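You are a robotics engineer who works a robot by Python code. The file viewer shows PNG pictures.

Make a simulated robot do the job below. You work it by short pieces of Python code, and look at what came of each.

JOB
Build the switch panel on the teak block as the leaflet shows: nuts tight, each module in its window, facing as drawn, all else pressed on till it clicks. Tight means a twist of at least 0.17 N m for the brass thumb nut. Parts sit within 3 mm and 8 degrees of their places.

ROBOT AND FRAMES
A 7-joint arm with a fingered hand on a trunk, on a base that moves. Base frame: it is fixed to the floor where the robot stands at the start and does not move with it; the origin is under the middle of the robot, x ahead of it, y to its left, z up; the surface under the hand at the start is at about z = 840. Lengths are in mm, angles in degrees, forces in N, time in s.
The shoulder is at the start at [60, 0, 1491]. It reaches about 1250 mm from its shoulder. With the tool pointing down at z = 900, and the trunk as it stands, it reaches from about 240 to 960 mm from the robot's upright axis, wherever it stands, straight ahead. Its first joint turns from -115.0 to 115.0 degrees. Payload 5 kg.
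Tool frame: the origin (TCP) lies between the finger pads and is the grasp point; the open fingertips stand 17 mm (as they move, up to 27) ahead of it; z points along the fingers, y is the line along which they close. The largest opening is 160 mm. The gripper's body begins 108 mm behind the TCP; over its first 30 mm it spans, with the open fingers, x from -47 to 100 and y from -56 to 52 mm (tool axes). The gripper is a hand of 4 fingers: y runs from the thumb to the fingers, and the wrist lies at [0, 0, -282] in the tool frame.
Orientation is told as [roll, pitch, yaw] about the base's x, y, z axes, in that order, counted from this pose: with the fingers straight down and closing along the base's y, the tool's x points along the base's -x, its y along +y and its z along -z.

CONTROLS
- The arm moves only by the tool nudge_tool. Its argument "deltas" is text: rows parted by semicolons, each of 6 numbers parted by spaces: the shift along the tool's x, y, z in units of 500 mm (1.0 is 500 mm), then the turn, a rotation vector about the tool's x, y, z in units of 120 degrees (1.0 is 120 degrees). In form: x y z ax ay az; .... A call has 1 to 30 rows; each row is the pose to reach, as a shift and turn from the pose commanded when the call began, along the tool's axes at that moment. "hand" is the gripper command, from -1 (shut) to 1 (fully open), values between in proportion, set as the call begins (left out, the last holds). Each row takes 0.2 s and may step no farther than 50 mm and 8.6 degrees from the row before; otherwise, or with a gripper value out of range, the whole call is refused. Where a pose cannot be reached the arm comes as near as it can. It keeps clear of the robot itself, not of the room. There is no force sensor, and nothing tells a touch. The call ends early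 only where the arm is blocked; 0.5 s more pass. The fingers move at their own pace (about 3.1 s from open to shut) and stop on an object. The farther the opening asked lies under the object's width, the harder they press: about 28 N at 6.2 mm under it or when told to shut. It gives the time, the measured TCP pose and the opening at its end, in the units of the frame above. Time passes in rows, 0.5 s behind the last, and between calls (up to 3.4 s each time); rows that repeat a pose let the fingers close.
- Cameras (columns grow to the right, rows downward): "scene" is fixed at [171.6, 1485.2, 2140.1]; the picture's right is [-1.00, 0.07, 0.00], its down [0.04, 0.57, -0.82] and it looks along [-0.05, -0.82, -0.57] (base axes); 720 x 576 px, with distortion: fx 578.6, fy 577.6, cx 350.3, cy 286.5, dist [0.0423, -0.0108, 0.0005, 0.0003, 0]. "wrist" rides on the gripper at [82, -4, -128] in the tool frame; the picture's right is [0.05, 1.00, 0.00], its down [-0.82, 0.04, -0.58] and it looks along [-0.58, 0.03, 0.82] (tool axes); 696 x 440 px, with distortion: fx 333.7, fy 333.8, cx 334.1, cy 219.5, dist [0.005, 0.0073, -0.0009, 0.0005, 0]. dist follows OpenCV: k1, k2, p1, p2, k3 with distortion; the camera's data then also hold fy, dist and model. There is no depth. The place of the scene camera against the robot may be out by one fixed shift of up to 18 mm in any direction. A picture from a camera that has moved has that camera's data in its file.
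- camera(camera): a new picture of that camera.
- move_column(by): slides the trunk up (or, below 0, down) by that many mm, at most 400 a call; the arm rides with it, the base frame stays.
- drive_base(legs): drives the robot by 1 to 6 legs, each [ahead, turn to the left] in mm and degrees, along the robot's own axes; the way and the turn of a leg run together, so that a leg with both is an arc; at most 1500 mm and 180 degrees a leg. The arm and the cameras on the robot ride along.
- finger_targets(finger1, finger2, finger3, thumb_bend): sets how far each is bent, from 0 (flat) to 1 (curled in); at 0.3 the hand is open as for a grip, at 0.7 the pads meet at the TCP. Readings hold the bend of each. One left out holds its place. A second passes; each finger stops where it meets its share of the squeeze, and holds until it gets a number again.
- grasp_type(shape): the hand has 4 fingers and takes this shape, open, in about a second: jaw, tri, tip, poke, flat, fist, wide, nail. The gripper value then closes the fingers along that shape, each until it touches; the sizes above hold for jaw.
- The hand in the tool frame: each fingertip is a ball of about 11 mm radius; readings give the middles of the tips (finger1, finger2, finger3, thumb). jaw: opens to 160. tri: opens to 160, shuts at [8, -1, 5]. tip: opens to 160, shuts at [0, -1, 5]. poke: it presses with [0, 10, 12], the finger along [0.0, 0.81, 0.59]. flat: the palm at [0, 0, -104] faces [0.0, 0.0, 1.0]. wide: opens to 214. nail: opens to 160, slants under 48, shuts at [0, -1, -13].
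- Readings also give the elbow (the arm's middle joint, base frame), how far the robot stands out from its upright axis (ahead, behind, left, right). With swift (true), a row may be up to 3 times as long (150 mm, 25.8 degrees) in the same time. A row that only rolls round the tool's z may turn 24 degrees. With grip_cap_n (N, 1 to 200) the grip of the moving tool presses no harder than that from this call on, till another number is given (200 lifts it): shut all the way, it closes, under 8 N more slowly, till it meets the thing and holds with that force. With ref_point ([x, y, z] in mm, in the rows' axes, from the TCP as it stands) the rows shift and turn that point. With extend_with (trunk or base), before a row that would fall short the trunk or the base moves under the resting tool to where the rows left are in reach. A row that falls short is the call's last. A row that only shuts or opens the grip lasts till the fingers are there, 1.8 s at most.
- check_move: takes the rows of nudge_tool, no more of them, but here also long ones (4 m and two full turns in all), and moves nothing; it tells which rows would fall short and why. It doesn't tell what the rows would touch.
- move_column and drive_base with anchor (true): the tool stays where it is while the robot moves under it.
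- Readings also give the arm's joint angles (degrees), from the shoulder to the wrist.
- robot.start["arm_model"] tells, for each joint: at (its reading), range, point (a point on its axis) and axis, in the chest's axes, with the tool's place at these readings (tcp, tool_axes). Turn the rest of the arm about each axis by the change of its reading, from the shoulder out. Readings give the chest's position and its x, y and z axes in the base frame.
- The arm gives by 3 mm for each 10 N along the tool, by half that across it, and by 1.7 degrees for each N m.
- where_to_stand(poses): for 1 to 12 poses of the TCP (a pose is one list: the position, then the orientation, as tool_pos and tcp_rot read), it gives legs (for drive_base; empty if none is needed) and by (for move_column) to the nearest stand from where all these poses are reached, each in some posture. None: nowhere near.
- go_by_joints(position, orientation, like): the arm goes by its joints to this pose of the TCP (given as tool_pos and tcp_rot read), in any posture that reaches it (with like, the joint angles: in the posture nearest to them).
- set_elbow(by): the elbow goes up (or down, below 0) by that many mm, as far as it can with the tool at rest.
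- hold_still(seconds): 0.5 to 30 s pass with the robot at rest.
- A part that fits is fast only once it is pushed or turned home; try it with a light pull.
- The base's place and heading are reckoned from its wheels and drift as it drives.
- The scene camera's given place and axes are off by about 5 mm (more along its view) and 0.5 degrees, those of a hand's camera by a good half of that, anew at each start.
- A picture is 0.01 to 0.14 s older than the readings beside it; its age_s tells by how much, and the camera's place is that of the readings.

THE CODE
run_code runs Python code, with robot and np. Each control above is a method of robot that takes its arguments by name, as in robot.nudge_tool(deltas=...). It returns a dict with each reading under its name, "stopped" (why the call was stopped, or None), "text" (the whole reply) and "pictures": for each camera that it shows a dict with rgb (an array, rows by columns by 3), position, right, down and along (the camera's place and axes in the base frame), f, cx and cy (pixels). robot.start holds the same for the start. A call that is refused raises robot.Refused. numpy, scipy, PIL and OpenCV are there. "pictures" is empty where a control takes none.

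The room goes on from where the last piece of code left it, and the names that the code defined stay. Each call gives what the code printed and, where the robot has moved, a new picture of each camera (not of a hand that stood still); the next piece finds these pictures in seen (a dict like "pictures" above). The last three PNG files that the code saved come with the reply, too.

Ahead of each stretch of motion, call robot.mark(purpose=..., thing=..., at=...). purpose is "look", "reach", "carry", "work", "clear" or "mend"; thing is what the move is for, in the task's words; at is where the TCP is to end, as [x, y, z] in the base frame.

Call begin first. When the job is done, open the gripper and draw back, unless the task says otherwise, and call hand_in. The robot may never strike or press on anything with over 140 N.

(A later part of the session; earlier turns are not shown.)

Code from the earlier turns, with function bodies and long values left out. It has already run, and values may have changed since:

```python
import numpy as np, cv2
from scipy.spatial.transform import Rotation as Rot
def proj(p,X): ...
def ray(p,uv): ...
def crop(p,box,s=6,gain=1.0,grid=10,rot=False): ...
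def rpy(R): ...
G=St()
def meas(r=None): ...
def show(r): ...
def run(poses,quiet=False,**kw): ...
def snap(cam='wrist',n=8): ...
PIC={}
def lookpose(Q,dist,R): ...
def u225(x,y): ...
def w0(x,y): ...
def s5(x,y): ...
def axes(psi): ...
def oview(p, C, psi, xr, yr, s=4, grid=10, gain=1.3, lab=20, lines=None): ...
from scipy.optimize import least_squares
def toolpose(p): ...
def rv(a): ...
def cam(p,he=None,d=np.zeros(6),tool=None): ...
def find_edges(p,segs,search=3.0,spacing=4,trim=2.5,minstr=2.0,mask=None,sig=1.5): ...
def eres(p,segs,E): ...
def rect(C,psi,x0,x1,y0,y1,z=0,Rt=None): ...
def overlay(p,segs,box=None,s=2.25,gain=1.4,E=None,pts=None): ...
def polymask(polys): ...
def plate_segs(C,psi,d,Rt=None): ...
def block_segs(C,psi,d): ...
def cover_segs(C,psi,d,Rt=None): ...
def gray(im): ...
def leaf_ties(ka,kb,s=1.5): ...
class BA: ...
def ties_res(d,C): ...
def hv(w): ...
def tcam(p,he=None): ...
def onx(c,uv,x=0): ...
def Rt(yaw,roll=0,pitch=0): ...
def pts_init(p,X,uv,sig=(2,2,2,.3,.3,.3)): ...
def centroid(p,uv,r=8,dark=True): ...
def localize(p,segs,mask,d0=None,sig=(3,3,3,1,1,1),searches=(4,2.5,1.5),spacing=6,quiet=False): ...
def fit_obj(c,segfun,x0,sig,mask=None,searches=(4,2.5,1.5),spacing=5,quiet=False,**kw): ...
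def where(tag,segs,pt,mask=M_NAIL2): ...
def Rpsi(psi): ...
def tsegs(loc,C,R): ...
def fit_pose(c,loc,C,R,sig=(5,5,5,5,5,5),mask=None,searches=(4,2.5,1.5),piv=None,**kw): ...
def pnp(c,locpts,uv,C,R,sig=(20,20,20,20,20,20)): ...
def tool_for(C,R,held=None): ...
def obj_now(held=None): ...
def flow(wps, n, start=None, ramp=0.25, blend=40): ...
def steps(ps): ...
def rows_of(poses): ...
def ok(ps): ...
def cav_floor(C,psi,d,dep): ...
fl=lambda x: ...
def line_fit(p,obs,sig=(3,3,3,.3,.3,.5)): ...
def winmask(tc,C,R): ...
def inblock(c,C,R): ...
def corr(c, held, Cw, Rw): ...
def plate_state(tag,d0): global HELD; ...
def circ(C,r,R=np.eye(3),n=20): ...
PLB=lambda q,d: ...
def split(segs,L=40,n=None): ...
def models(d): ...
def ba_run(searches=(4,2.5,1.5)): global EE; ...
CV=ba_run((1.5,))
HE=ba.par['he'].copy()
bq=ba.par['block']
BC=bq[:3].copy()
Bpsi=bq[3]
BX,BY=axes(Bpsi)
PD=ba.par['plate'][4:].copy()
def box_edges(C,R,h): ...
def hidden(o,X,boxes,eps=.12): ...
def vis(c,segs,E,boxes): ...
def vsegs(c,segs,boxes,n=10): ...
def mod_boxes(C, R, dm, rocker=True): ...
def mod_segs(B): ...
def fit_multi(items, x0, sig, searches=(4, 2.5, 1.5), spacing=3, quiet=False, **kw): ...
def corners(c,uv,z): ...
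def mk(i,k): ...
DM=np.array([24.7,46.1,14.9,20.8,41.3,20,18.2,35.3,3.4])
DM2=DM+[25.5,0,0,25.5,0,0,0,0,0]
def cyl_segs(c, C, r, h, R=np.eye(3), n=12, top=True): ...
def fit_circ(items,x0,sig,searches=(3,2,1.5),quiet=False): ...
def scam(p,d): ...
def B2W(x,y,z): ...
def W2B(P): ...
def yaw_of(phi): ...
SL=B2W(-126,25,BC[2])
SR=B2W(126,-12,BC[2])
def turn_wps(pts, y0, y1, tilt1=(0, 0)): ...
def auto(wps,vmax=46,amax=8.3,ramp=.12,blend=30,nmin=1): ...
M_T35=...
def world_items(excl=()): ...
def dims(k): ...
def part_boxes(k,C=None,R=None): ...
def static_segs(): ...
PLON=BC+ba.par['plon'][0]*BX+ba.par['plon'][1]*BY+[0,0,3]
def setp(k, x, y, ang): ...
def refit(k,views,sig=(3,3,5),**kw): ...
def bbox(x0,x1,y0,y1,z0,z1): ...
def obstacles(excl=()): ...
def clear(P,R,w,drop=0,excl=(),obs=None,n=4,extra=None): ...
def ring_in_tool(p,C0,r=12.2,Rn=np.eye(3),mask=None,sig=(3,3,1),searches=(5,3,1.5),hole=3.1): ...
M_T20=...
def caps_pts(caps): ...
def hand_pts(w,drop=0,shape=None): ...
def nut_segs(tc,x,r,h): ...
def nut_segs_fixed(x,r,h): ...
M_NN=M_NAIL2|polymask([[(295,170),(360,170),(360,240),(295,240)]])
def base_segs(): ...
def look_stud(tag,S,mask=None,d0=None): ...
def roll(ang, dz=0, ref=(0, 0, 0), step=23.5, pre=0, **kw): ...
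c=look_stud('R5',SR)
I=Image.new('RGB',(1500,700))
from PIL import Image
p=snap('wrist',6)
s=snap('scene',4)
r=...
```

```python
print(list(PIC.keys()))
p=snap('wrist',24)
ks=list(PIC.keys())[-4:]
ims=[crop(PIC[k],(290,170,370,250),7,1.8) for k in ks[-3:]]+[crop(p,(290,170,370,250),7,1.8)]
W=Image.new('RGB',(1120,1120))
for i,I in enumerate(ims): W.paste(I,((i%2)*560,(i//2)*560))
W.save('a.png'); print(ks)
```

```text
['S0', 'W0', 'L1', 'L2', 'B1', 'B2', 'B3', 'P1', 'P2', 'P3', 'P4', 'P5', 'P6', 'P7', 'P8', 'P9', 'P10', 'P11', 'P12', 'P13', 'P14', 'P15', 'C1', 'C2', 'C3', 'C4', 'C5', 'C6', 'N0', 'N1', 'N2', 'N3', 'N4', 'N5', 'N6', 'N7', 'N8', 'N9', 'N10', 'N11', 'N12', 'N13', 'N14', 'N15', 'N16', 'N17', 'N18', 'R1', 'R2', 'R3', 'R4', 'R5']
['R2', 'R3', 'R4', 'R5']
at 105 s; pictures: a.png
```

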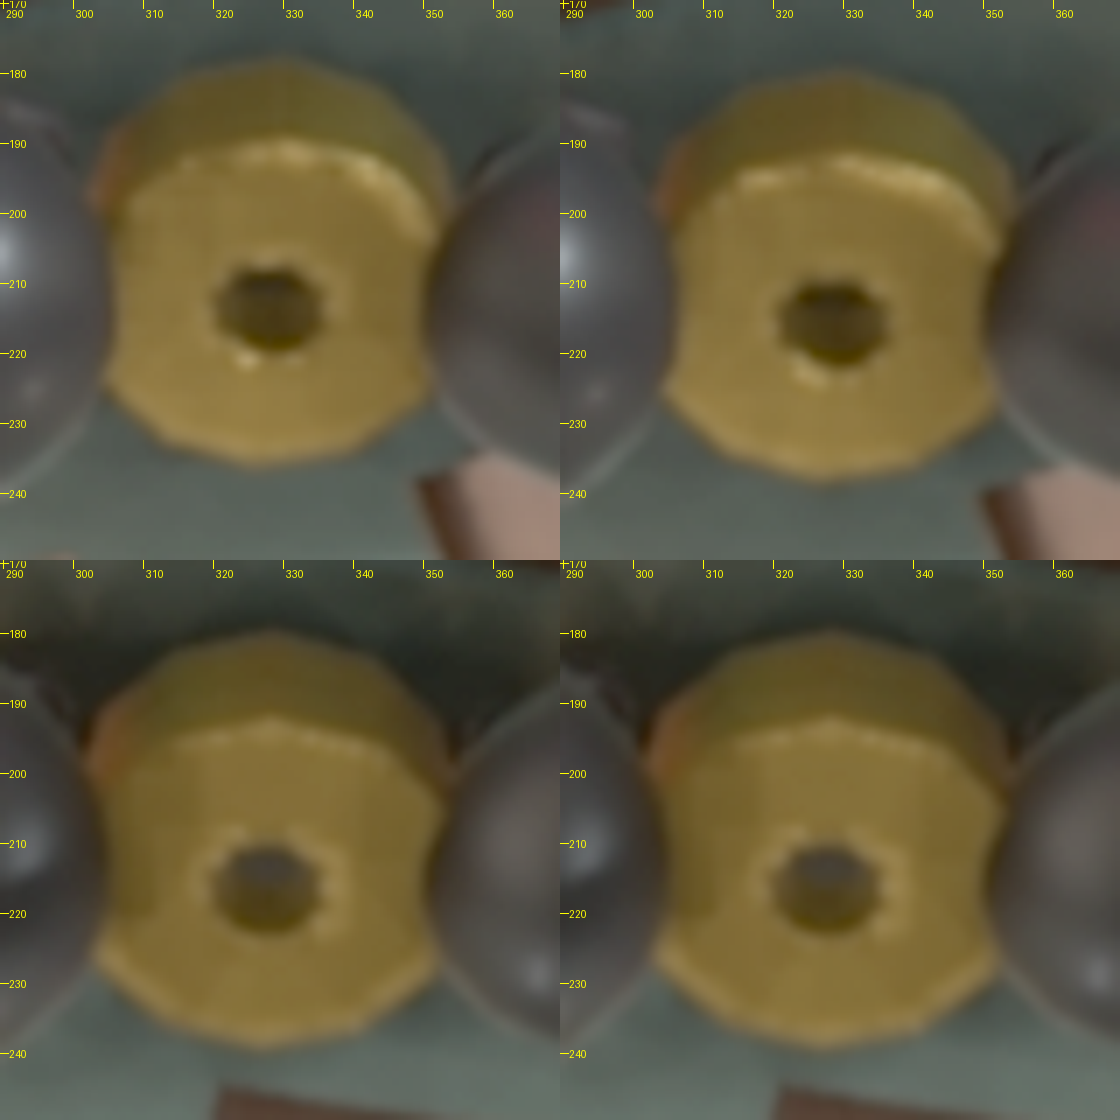

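```python
t=tcam(p); print(HE, t['position'])
d=ray(t,[[327.7,216.3]])[0]; o=np.array(t['position'])
for x in(-3,-2,-1.5,-1,0,1): print(x, o+d*(x-o[0])/d[0])
c=CV['R5']; print('true T',c['T'][0], c['T'][1].T@(SR+[0,0,14]-c['T'][0]))
c=CV['R4']; print('true T',c['T'][0], c['T'][1].T@(SR+[0,0,14]-c['T'][0]))
def ring(C,r,n=12,a0=0): 
    a=np.radians(a0)+np.arange(n+1)*2*np.pi/n; Q=C+np.c_[r*np.cos(a),r*np.sin(a),0*a]; return list(zip(Q[:-1],Q[1:]))
ims=[]
for z in(-7,-11):
    C=o+d*(z-o[2])/d[2]; print(C)
    segs=ring(C,12.2,12,0)+ring(C+[0,0,8],12.2,12,0)+ring(C,3.4,16)+ring(C+[0,0,3],3,16)
    ims.append(overlay(t,segs,(290,170,370,250),7,1.8))
W=Image.new('RGB',(1120,560))
for i,I in enumerate(ims): W.paste(I,(i*560,0))
W.save('a.png')
c=CV['R1']; uv=proj(c,SR+[0,0,14]); print(uv)
c=CV['R5']; overlay(c,base_segs(),None,2,1.6,pts=[SL+[0,0,14],SR+[0,0,14]]).save('b.png')
```

```text
[-4.17  0.51  0.7  -0.24  0.22 -0.17] [  77.67   -3.18 -126.86]
-3 [-3.   -1.04 -9.39]
-2 [ -2.    -1.07 -10.84]
-1.5 [ -1.5   -1.08 -11.57]
-1 [ -1.   -1.1 -12.3]
0 [  0.    -1.12 -13.76]
1 [  1.    -1.15 -15.21]
true T [ 440.76 -178.7   883.73] [-1.34 -1.2  -9.81]
true T [ 440.48 -178.12  885.56] [-1.54 -0.99 -7.97]
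[-4.64 -1.   -7.  ]
[ -1.89  -1.07 -11.  ]
[332.62 190.06]
at 105 s; pictures: a.png, b.png
```

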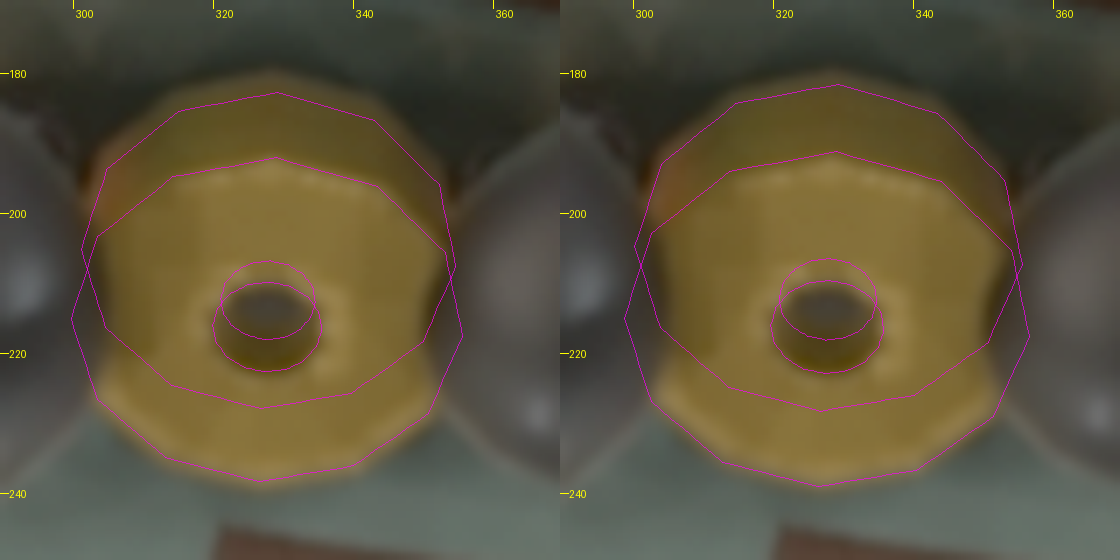

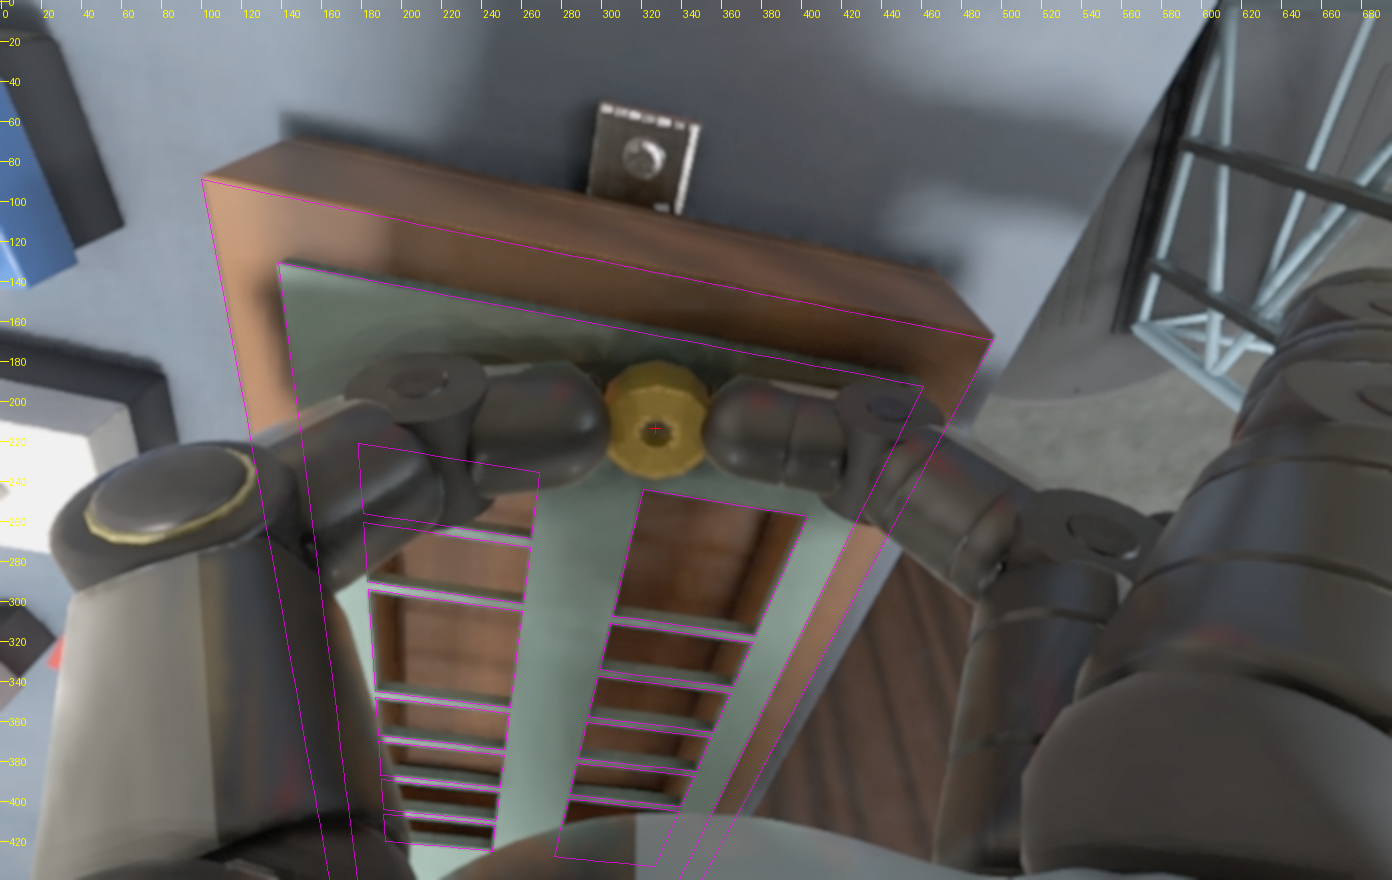

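```python
def roll2(ang,dz=0,hop=0,ref=(0,0,0),step=23.5,pre=0,post=0,**kw):
    n=int(np.ceil(abs(ang)/step+.6)); w=np.ones(n)
    if n>2: w[0]=w[-1]=.7
    f=np.r_[np.zeros(pre),np.cumsum(w)/w.sum(),np.ones(post)]; ref=np.array(ref,float)
    z=dz*f-hop*np.clip(np.minimum(f,1-f)/.15,0,1)
    rows='; '.join('0 0 %.6f 0 0 %.6f'%(b/500,ang*a/120) for a,b in zip(f,z))
    if np.any(ref): kw['ref_point']=[float(v) for v in ref]
    r=robot.nudge_tool(deltas=rows,**kw); G.last=r
    R2=G.R@rv([0,0,ang]); G.P=G.P+G.R@(ref+[0,0,dz])-R2@ref; G.R=R2; G.yaw-=ang
    G.log.append((G.P.copy(),G.R.copy(),{k:v for k,v in r.items() if k!='pictures'}))
    if r['stopped']: print(r['text']); G.P,G.R=meas(r)
    show(r); print('  tips',r['fingertips'],'j',r['joint angles'],r["joints allow a turn about the tool's z of"]); return r
REF=(-1.4,-1.1,0)
robot.mark(purpose='work',thing='brass thumb nut',at=[float(v) for v in G.P])
r=roll2(-360,0,3,REF,pre=2,hand=hv(33))
c=look_stud('R6',SR)
crop(PIC['R6'],(250,150,410,270),6,1.8).save('a.png')
```

```text
t=109.9 pos [439.5, -178.2, 882.5] rot [0.1, -0.1, 78.5] w 33.6 err [-0.1  0.7 -1.9] aerr [0.1 0.1 0.5] stopped None
  tips [[30.3, 124.6, -14.9], [-0.4, 27.1, -11.5], [-30.2, 125.0, -15.6], [-0.1, -29.1, -13.8]] j [35.6, 36.8, 11.3, 137.9, -49.3, 8.8, -146.0] [360.0, -50.0]
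R6 stud top in tool [ -1.57  -1.29 -10.3 ] true-cmd [ 1.02 -0.08 -1.15] med 0.32
at 110 s; pictures: scene, wrist, a.png
```

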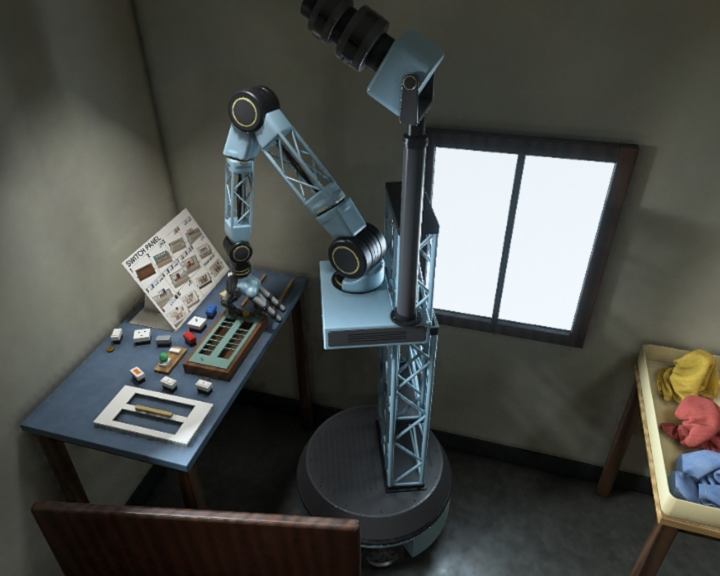

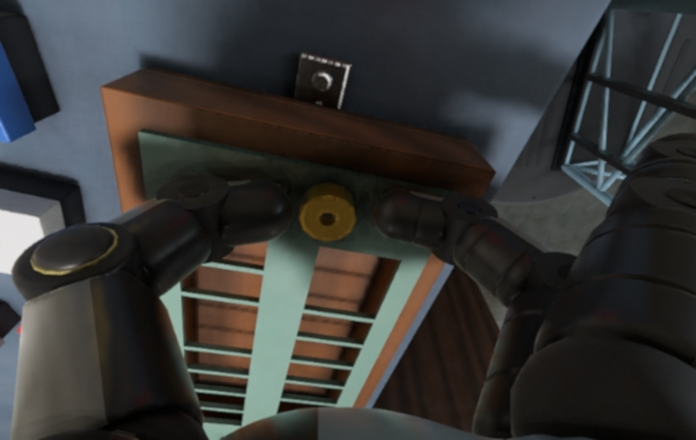

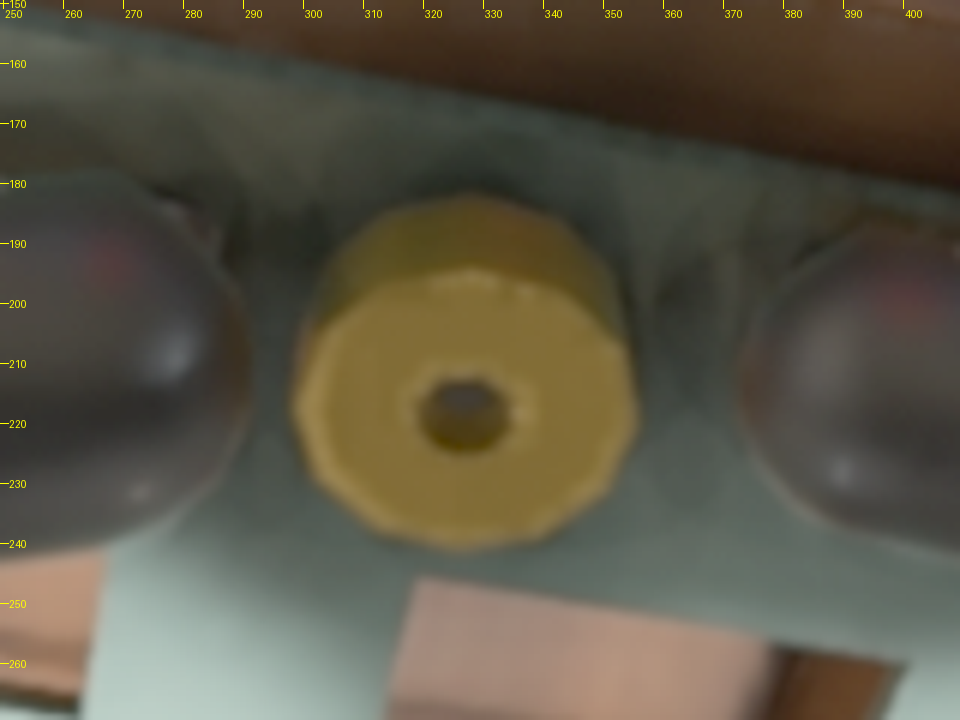

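```python
def nut_z(tag,uv,S):
    c=CV[tag]; d=ray(c,[uv])[0]; o=np.array(c['position']); h=d[:2]/np.linalg.norm(d[:2])
    t=((S[:2]-o[:2])@h)/(d[:2]@h); Q=o+d*t; print(tag,'hole at',Q,'lateral',np.round(np.cross(h,Q[:2]-S[:2]),2)); return Q
nut_z('R4',(328.3,215.5),SR);nut_z('R5',(327.7,216.3),SR);nut_z('R6',(326.8,218.5),SR)
r=roll2(405,0,0,REF,pre=4,hand=-1,grip_cap_n=6)
c=look_stud('R7',SR)
crop(PIC['R7'],(250,150,410,270),6,1.8).save('a.png')
```

```text
R4 hole at [ 442.06 -177.53  896.46] lateral 0.16
R5 hole at [ 442.07 -177.62  895.55] lateral 0.12
R6 hole at [ 442.33 -177.67  896.37] lateral -0.15
Traceback (most recent call last):
  File "code75", line 5, in <module>
    r=roll2(405,0,0,REF,pre=4,hand=-1,grip_cap_n=6)
  File "code74", line 8, in roll2
    r=robot.nudge_tool(deltas=rows,**kw); G.last=r
Refused: 3.375 is not a number from -3.33333 to 3.33333
at 110 s; pictures: none, as the robot has not moved
```

```python
r=roll2(375,0,0,REF,pre=4,hand=-1,grip_cap_n=6)
c=look_stud('R7',SR)
crop(PIC['R7'],(250,150,410,270),6,1.8).save('a.png')
```

```text
clock: 113.8
tool_pos: [412.1, -161.1, 889.1]
tcp_rot: [3.6, 2.6, -22.8]
gripper_width: 1.1
shape: nail
bend: [0.27, 0.76, 0.22, 0.87]
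fingertips: [[29.9, 94.5, 4.1], [-0.2, 5.8, -13.7], [-29.1, 100.3, 1.4], [0.5, -14.6, -14.5]]
joint angles: [32.3, 35.2, 5.8, 140.3, -0.4, 7.6, -94.2]
elbow: [334.6, -169.5, 1624.2]
joints allow a turn about the tool's z of: [340.0, -150.0]
trunk travel left (down, up): [-597.0, 393.0]
robot x, y, heading: [-3.1, -1.4, -0.0]
stands out: [496.0, 310.0, 350.0, 350.0]
chest position: [-0.9, -0.1, 1242.9]
chest axes: [[1.0, 0.0009, 0.0002], [-0.0009, 1.0, 0.0004], [-0.0002, -0.0004, 1.0]]
stopped in row 11: the arm was blocked; the commanded pose is now the measured one
t=113.8 pos [412.1, -161.1, 889.1] rot [3.6, 2.6, -22.8] w 1.1 err [0. 0. 0.] aerr [0. 0. 0.] stopped stopped in row 11: the arm was blocked; the commanded pose is now the measured one
  tips [[29.9, 94.5, 4.1], [-0.2, 5.8, -13.7], [-29.1, 100.3, 1.4], [0.5, -14.6, -14.5]] j [32.3, 35.2, 5.8, 140.3, -0.4, 7.6, -94.2] [340.0, -150.0]
R7 stud top in tool [-32.45  -2.69  -6.3 ] true-cmd [ 1.1  -1.09 -0.13] med 0.31
at 114 s; pictures: scene, wrist, a.png
```

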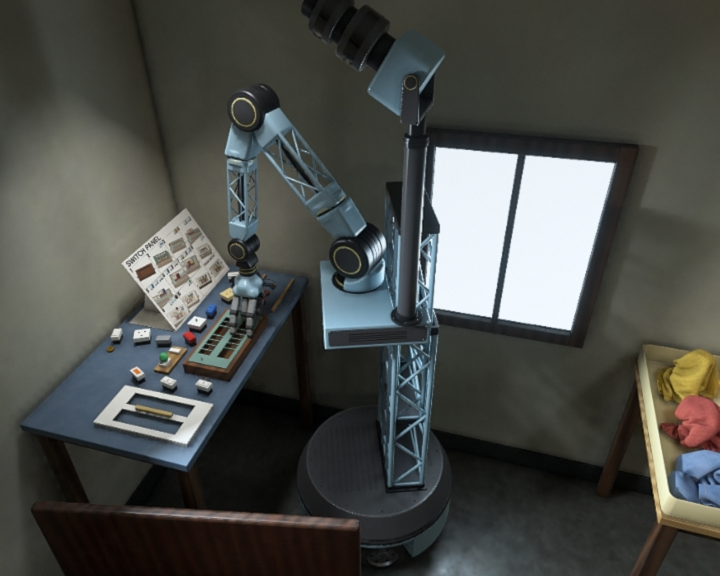

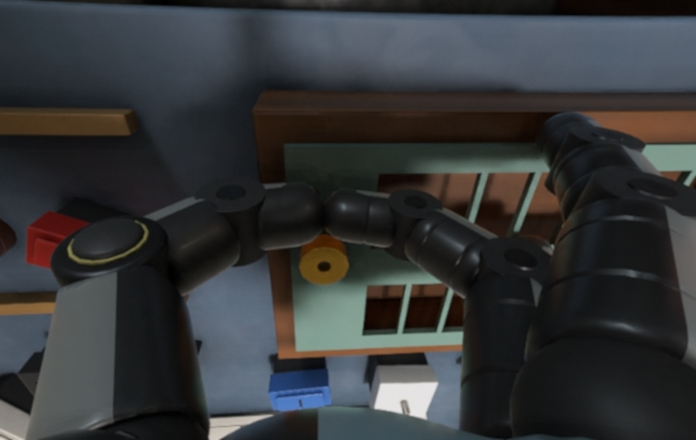

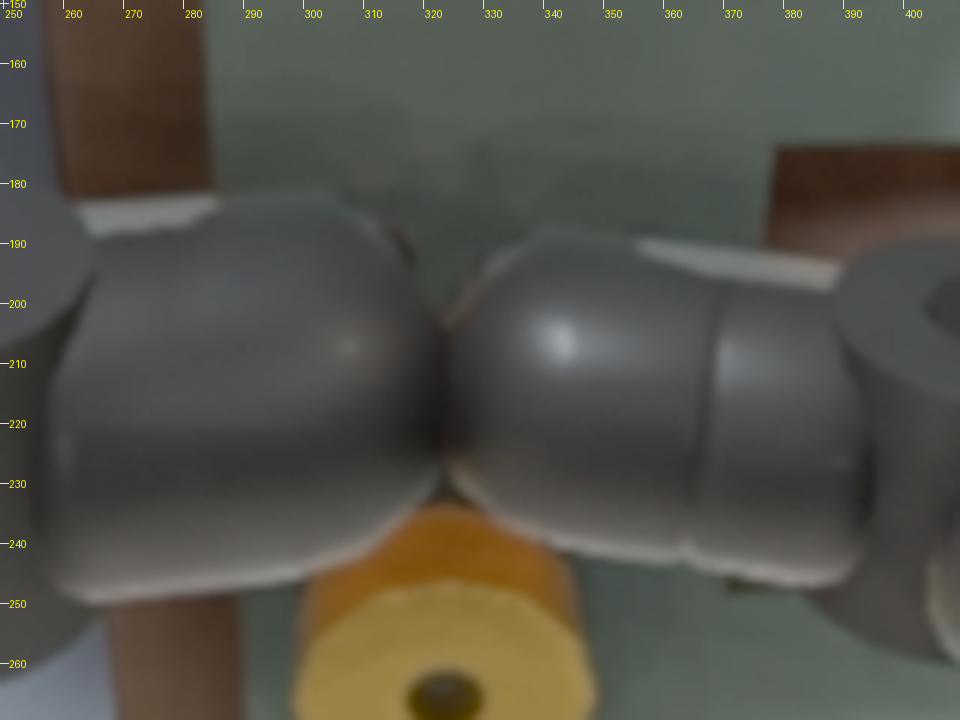

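```python
c=CV['R7']; P,R=c['T']
for t in G.last['fingertips']: print(W2B(P+R@np.array(t)))
print(W2B(P), rpy(R))
G.yaw=-22.8
overlay(c,base_segs()+sum([mod_segs(part_boxes(k)) for k in('blue','reg','red2')],[]),None,2,1.6,pts=[SR+[0,0,14]]).save('b.png')
s=snap('scene',8); crop(s,(150,250,310,400),7,1.5).save('a.png')
```

```text
[ 26.59 -71.65 892.22]
[117.08 -43.6  902.98]
[ 22.67 -12.43 892.48]
[137.46 -44.9  902.54]
[121.98 -44.6  888.97] [  3.59   2.72 -22.68]
at 114 s; pictures: b.png, a.png
```

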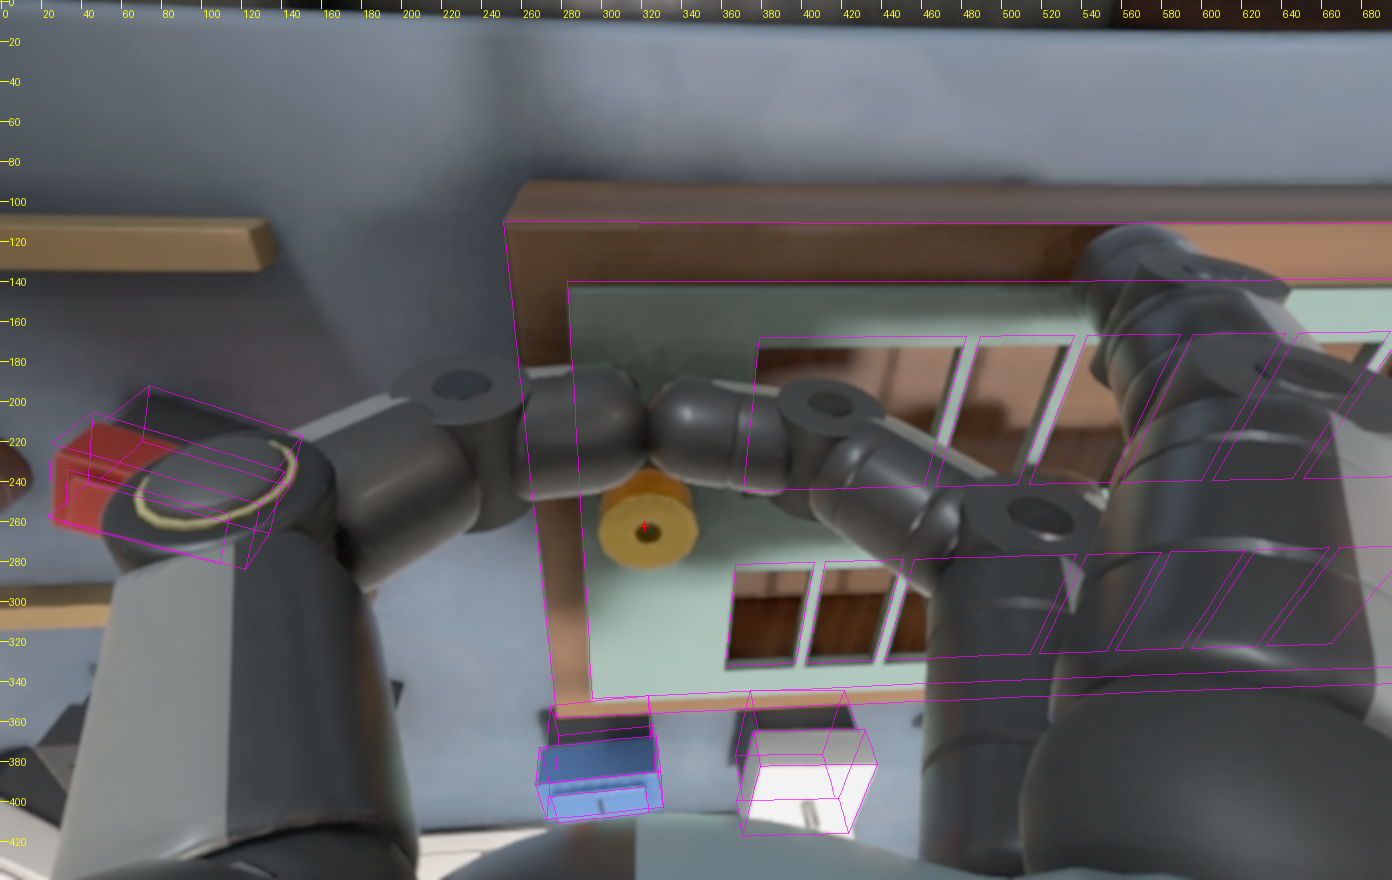

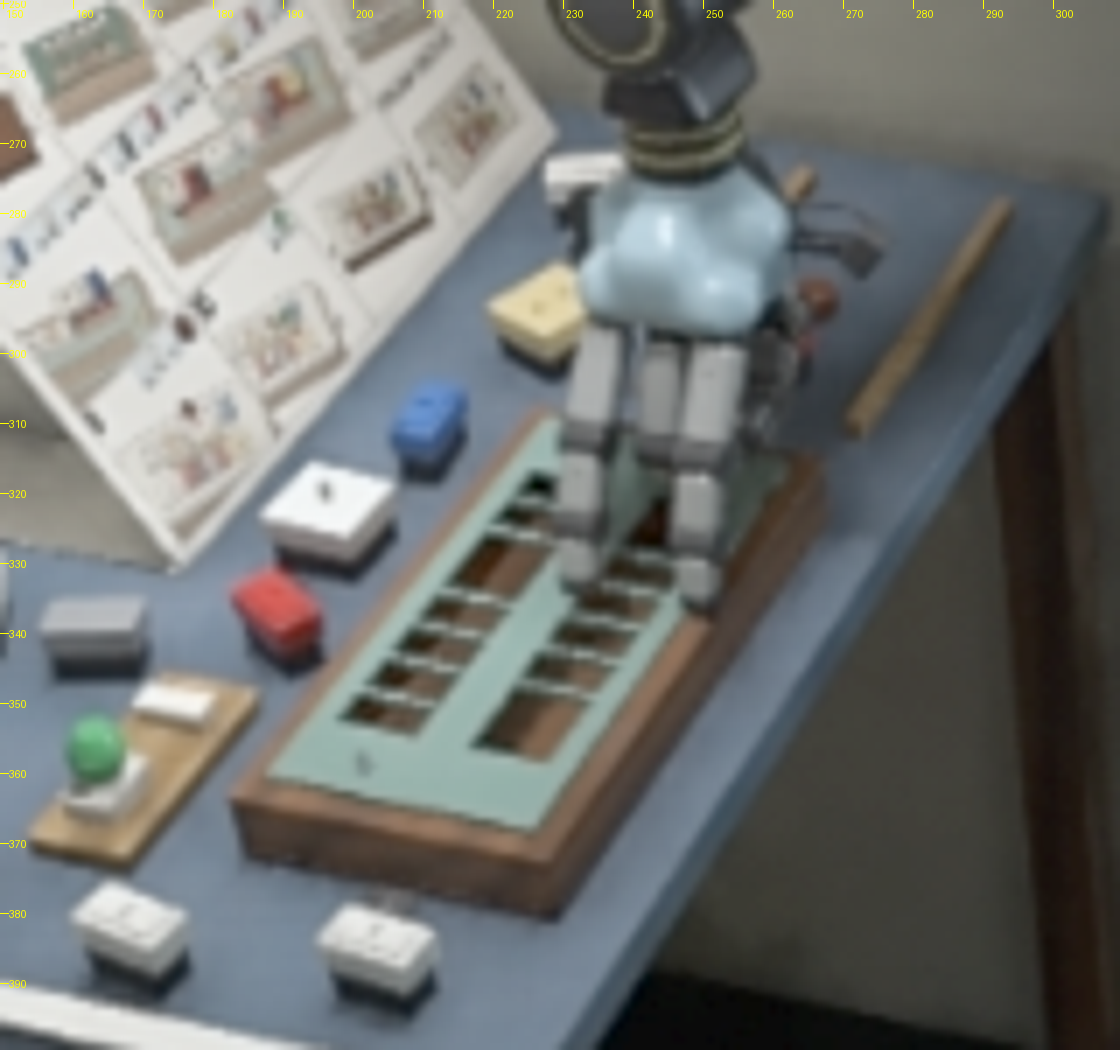

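```python
G.off=np.array([1.0,-0.4,-0.9]); REF=np.array([0.5,-0.3,0])
def nutpose(S,yaw,z):
    R=Rt(yaw); P=np.array([S[0],S[1],z])-R@REF-G.off; return P,R
P1,R1=nutpose(SR,0,926)
robot.mark(purpose='mend',thing='brass thumb nut',at=[float(v) for v in P1])
ps=auto([(G.P+[0,0,16],G.R),(P1,R1)],vmax=22,blend=12); print(len(ps))
run(ps,hand=hv(30)); G.yaw=0
G.last=robot.grasp_type(shape='tip'); G.shape='tip'
P2,R2=nutpose(SR,75,926); P3,R3=nutpose(SR,75,903.8)
robot.mark(purpose='reach',thing='brass thumb nut',at=[float(v) for v in P3])
ps=flow([(P2,R2)],12,ramp=.15)+flow([(P3,R3)],3,start=(P2,R2),ramp=.5); print(steps(ps))
r=run(ps,hand=hv(36)); G.yaw=75; print(r['fingertips'],r['bend'],r["joints allow a turn about the tool's z of"])
c=look_stud('R8',SR,M_T35)
crop(PIC['R8'],(250,120,410,240),6,1.8).save('a.png')
```

```text
4
t=115.0 pos [442.5, -176.1, 926.0] rot [-0.9, 0.9, -1.1] w 29.9 err [ 0.8  0.8 -0.9] aerr [-0.9  0.9 -1.1] stopped None
(np.float64(11.099999999999909), np.float64(6.959208164121809))
t=119.4 pos [441.7, -176.9, 903.2] rot [0.5, 1.1, 73.7] w 36.4 err [ 0.7 -0.2 -1.5] aerr [-0.9  0.8 -1.3] stopped None
[[30.6, 124.8, -14.5], [0.5, 27.4, 5.6], [-29.8, 123.4, -13.2], [0.1, -31.4, 4.1]] [0.01, 0.61, 0.02, 0.61] [360.0, -50.0]
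R8 stud top in tool [-0.12 -2.96 11.81] true-cmd [-1.57 -0.02  0.68] med 0.28
at 119 s; pictures: scene, wrist, a.png
```

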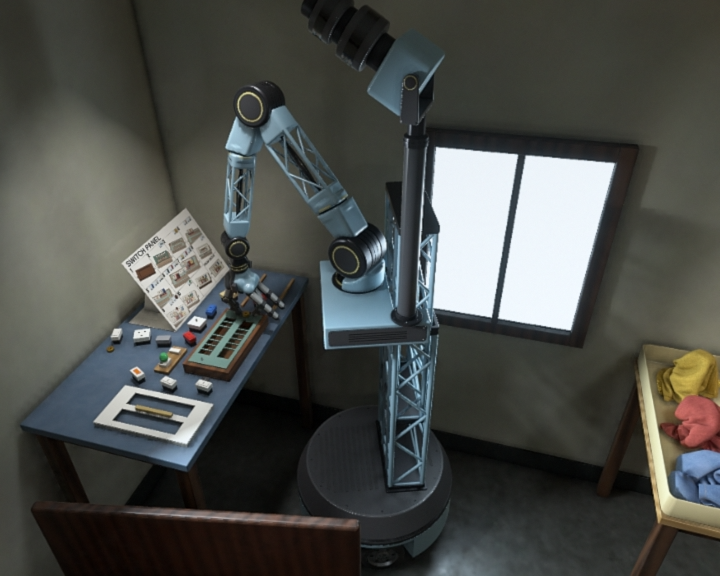

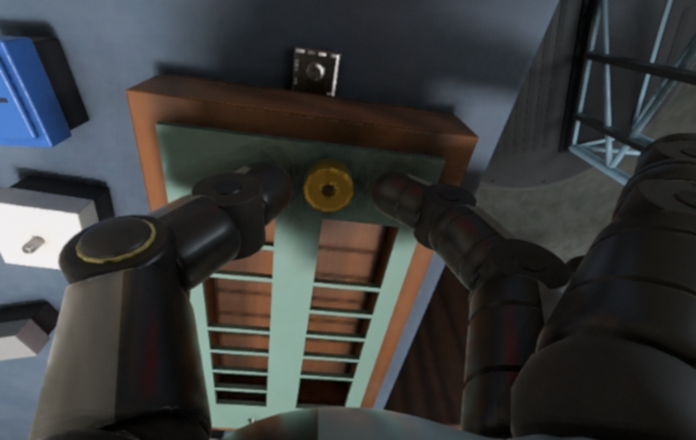

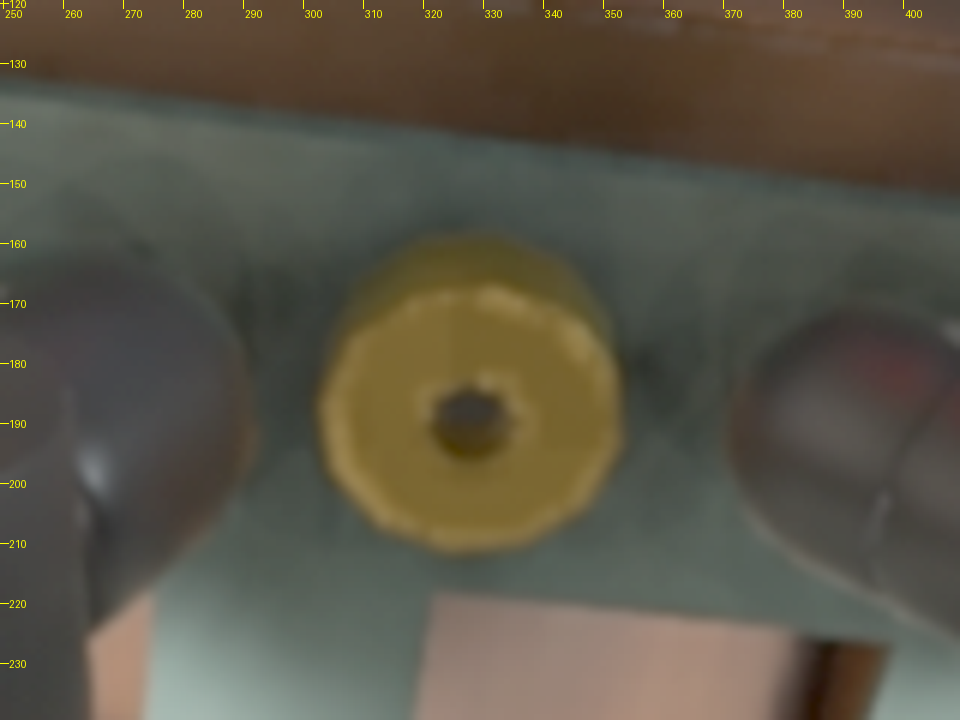

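```python
def joint_loc(p,mask,d0,sig=(4,4,4,1,1,1),plsig=(1,1,.3),extra=None):
    # camera pose from block edges, with the plate's own shift free
    x=np.r_[d0,0,0,0.]
    def S(x):
        C=PLON+x[6]*BX+x[7]*BY; ps=plate_segs(C,Bpsi+x[8],PD)
        return split(block_segs(BC,Bpsi,bq[4:])[:4],n=4)+split(ps[:4],n=3)+ps[4:]+(extra or [])
    for se in(3,2,1.5):
        E=find_edges(cam(p,None,x[:6]),S(x),search=se,mask=mask,spacing=4)
        def f(x):
            r=eres(cam(p,None,x[:6]),S(x),E)/.4; return np.r_[np.sign(r)*np.sqrt(2*np.log1p(r*r/2)),x[:6]/np.array(sig),x[6:]/np.array(plsig)]
        o=least_squares(f,x); x=o.x
    c=cam(p,None,x[:6]); c['E']=E; c['S']=S(x); c['x']=x
    print('x',x,'n',len(E),'med %.2f'%np.median(np.abs(eres(c,S(x),E))),'sd',np.sqrt(np.diag(np.linalg.inv(o.jac.T@o.jac))))
    return c
for tag,m in(('R4',M_NN),('R5',M_NN),('R6',M_NN),('R7',M_NN),('R8',M_T35)):
    p=PIC[tag]; c=joint_loc(p,m,CV[tag]['d']); P,R=c['T']
    print(tag,'true-cmd',P-p['cmd'][0],Rot.from_matrix(R@p['cmd'][1].T).as_rotvec(degrees=True),'stud',R.T@(SR+[0,0,14]-P))
overlay(c,c['S'],None,2,1.6,E=c['E'],pts=[SR+[0,0,14]]).save('b.png')
print(G.last['text'])
```

```text
x [ 0.86  0.36 -0.55  0.02  0.11 -0.07 -0.97  0.68 -0.17] n 708 med 0.23 sd [0.04 0.04 0.07 0.02 0.03 0.02 0.04 0.06 0.03]
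R4 true-cmd [1.82 0.3  1.04] [ 0.08 -0.19  0.21] stud [-0.94 -0.87 -7.51]
x [ 0.99  0.27 -0.91 -0.07  0.04 -0.07 -1.06  0.35 -0.14] n 709 med 0.19 sd [0.05 0.03 0.04 0.02 0.03 0.02 0.03 0.06 0.03]
R5 true-cmd [ 1.55  1.03 -0.56] [-0.03 -0.18 -0.51] stud [-0.42 -1.03 -9.71]
x [-0.45  0.63 -1.53 -0.06  0.03  0.04 -0.98  0.26 -0.06] n 693 med 0.25 sd [0.05 0.03 0.04 0.02 0.03 0.02 0.03 0.06 0.03]
R6 true-cmd [ 1.16  0.27 -0.99] [0.01 0.08 0.41] stud [ -1.23  -1.21 -10.14]
x [ 1.28  0.02 -0.27  0.1   0.36  0.23  0.45  1.26 -0.04] n 524 med 0.25 sd [0.03 0.06 0.11 0.05 0.05 0.02 0.05 0.05 0.03]
R7 true-cmd [ 1.1  -1.3  -0.22] [0.02 0.46 0.1 ] stud [-32.33  -2.48  -6.55]
x [-0.07 -0.09 -1.24 -0.08  0.04 -0.03  0.1   1.64  0.06] n 727 med 0.22 sd [0.06 0.03 0.05 0.02 0.04 0.02 0.03 0.05 0.03]
R8 true-cmd [ 0.1  -0.55  0.1 ] [-0.86  0.77 -1.33] stud [-0.11 -1.23 11.24]
clock: 119.4
tool_pos: [441.7, -176.9, 903.2]
tcp_rot: [0.5, 1.1, 73.7]
gripper_width: 36.4
shape: tip
bend: [0.01, 0.61, 0.02, 0.61]
fingertips: [[30.6, 124.8, -14.5], [0.5, 27.4, 5.6], [-29.8, 123.4, -13.2], [0.1, -31.4, 4.1]]
joint angles: [36.4, 34.2, 13.4, 138.0, -44.1, 12.4, -145.4]
elbow: [320.5, -179.0, 1631.7]
joints allow a turn about the tool's z of: [360.0, -50.0]
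trunk travel left (down, up): [-597.0, 393.0]
robot x, y, heading: [-3.5, -1.4, -0.0]
stands out: [526.0, 310.0, 350.0, 350.0]
chest position: [-1.1, -0.1, 1242.3]
chest axes: [[1.0, 0.001, 0.0], [-0.001, 1.0, 0.0], [0.0, 0.0, 1.0]]
at 119 s; pictures: b.png
```

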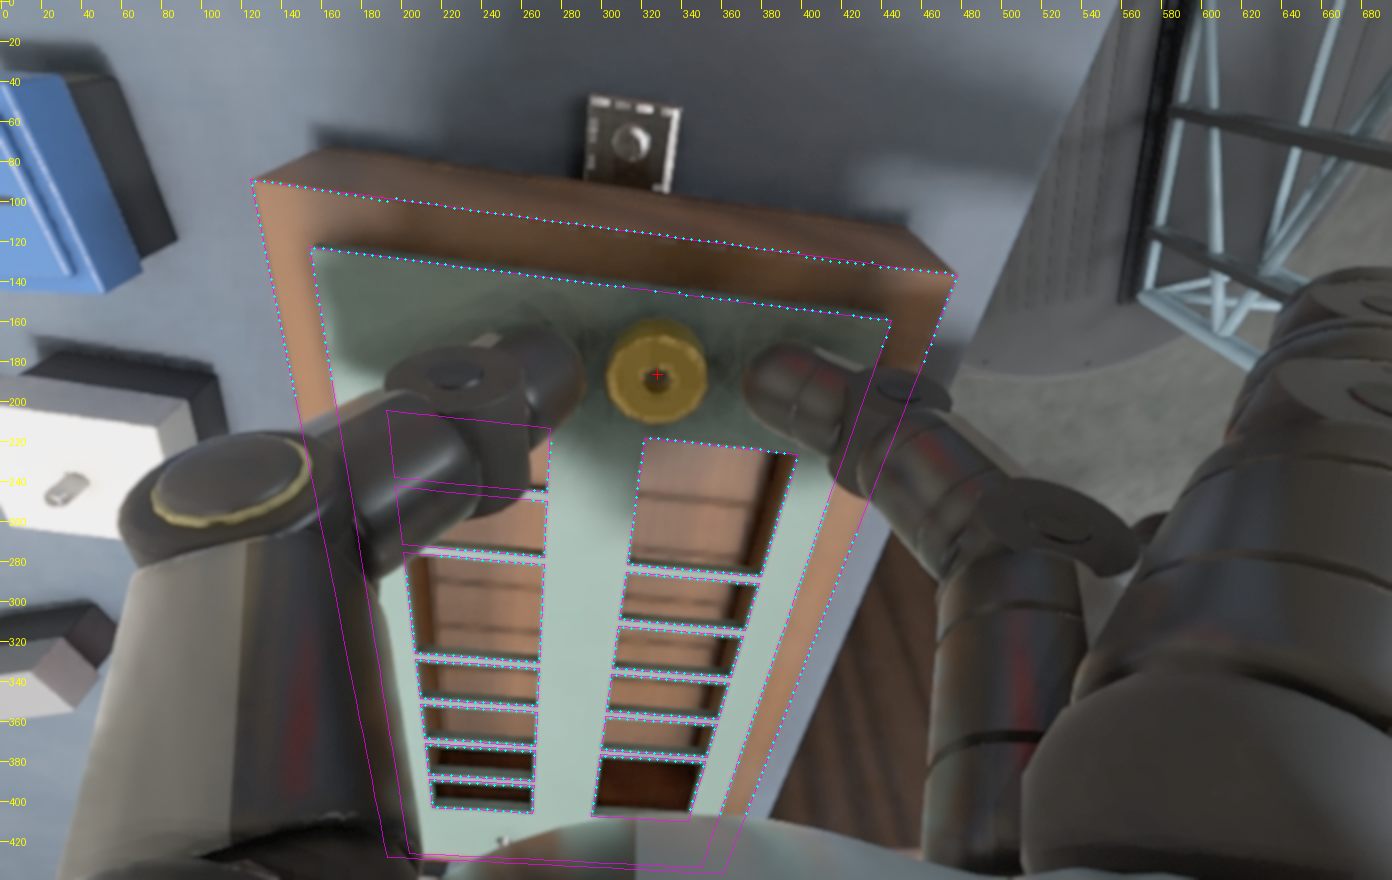

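```python
G.R=rv([-0.87,0.8,-1.28])@G.R; G.yaw=73.7; G.off=np.array([0.1,-0.5,0.])
PLON0=PLON.copy(); PLON=PLON0+0.1*BX+1.5*BY
P3,R3=nutpose(SR,75,903.6)
robot.mark(purpose='work',thing='brass thumb nut',at=[float(v) for v in P3])
r=run([(P3,R3)]*4,hand=-1,grip_cap_n=8); G.yaw=75; print(r['fingertips'],r['bend'])
r=G.last=robot.finger_targets(finger1=0,finger3=0); print(r['fingertips'],r['bend'])
c=look_stud('R9',SR,M_T20)
crop(PIC['R9'],(250,120,410,240),6,1.8).save('a.png')
```

```text
t=120.7 pos [442.0, -176.7, 903.4] rot [-0.1, -0.1, 75.0] w 18.6 err [ 0.1 -0.1 -0.2] aerr [ 0.1 -0.1 -0. ] stopped None
[[30.0, 123.7, -14.0], [0.1, 20.2, 5.6], [-29.6, 121.4, -11.1], [0.3, -22.6, 4.4]] [0.02, 0.65, 0.04, 0.65]
[[30.2, 116.7, -6.4], [-0.4, 19.6, 6.1], [-30.3, 125.6, -16.0], [0.6, -21.6, 4.5]] [0.08, 0.66, 0.0, 0.65]
R9 stud top in tool [ 0.14 -0.12  9.8 ] true-cmd [ 0.15 -0.9  -0.25] med 0.27
at 122 s; pictures: scene, wrist, a.png
```

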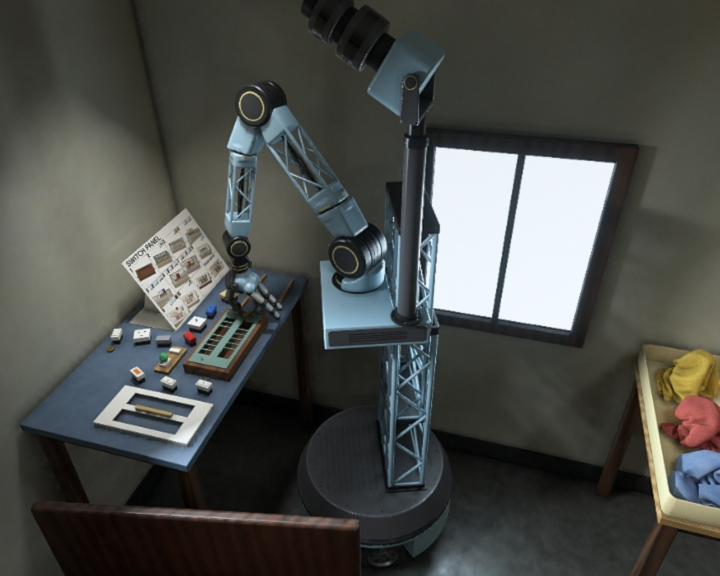

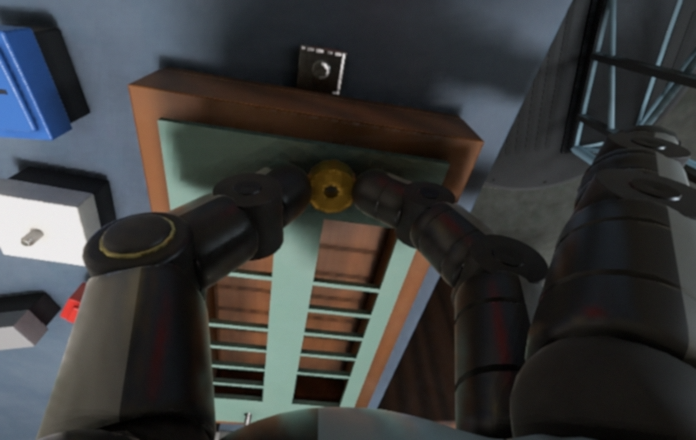

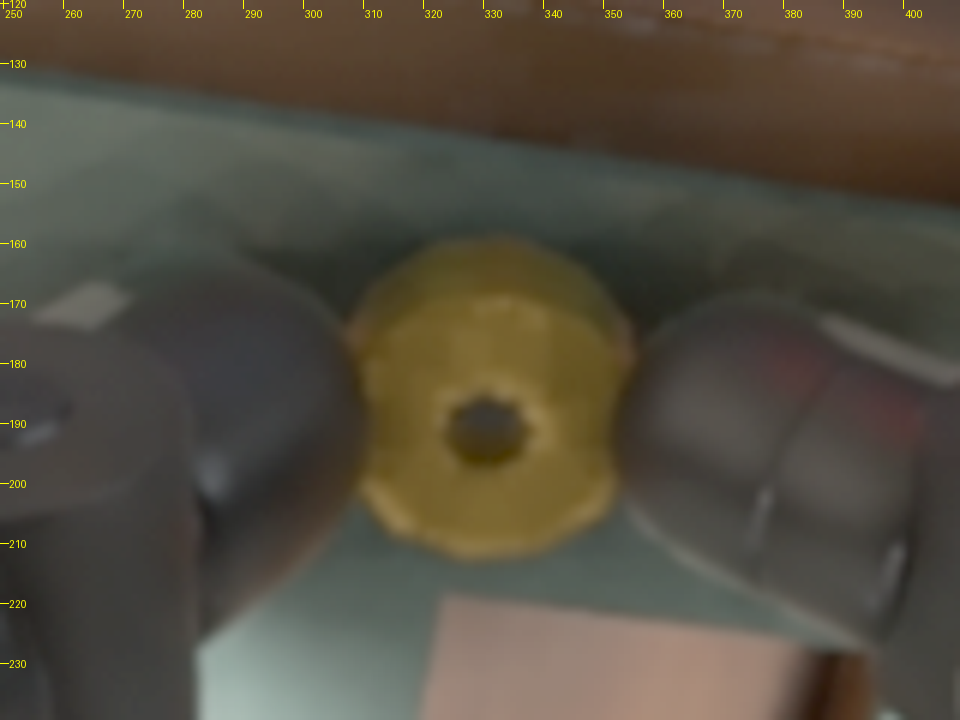

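```python
r=roll2(375,0.3,0,REF)
c=look_stud('R10',SR,M_T20)
crop(PIC['R10'],(250,120,410,240),6,1.8).save('a.png')
```

```text
t=125.6 pos [442.4, -176.7, 903.2] rot [-0.4, 0.1, 59.7] w 119.6 err [ 0.3 -0.1 -0.1] aerr [-0.3 -0.3 -0.3] stopped None
  tips [[30.7, 110.0, -3.5], [0.2, 17.8, 4.3], [-30.2, 126.1, -17.2], [-0.1, -21.2, 3.1]] j [-16.3, 45.2, -46.3, 138.2, 79.0, 31.4, 113.3] [60.0, -360.0]
R10 stud top in tool [ 0.99 -0.21  9.72] true-cmd [ 0.39 -0.08 -0.04] med 0.25
at 126 s; pictures: scene, wrist, a.png
```

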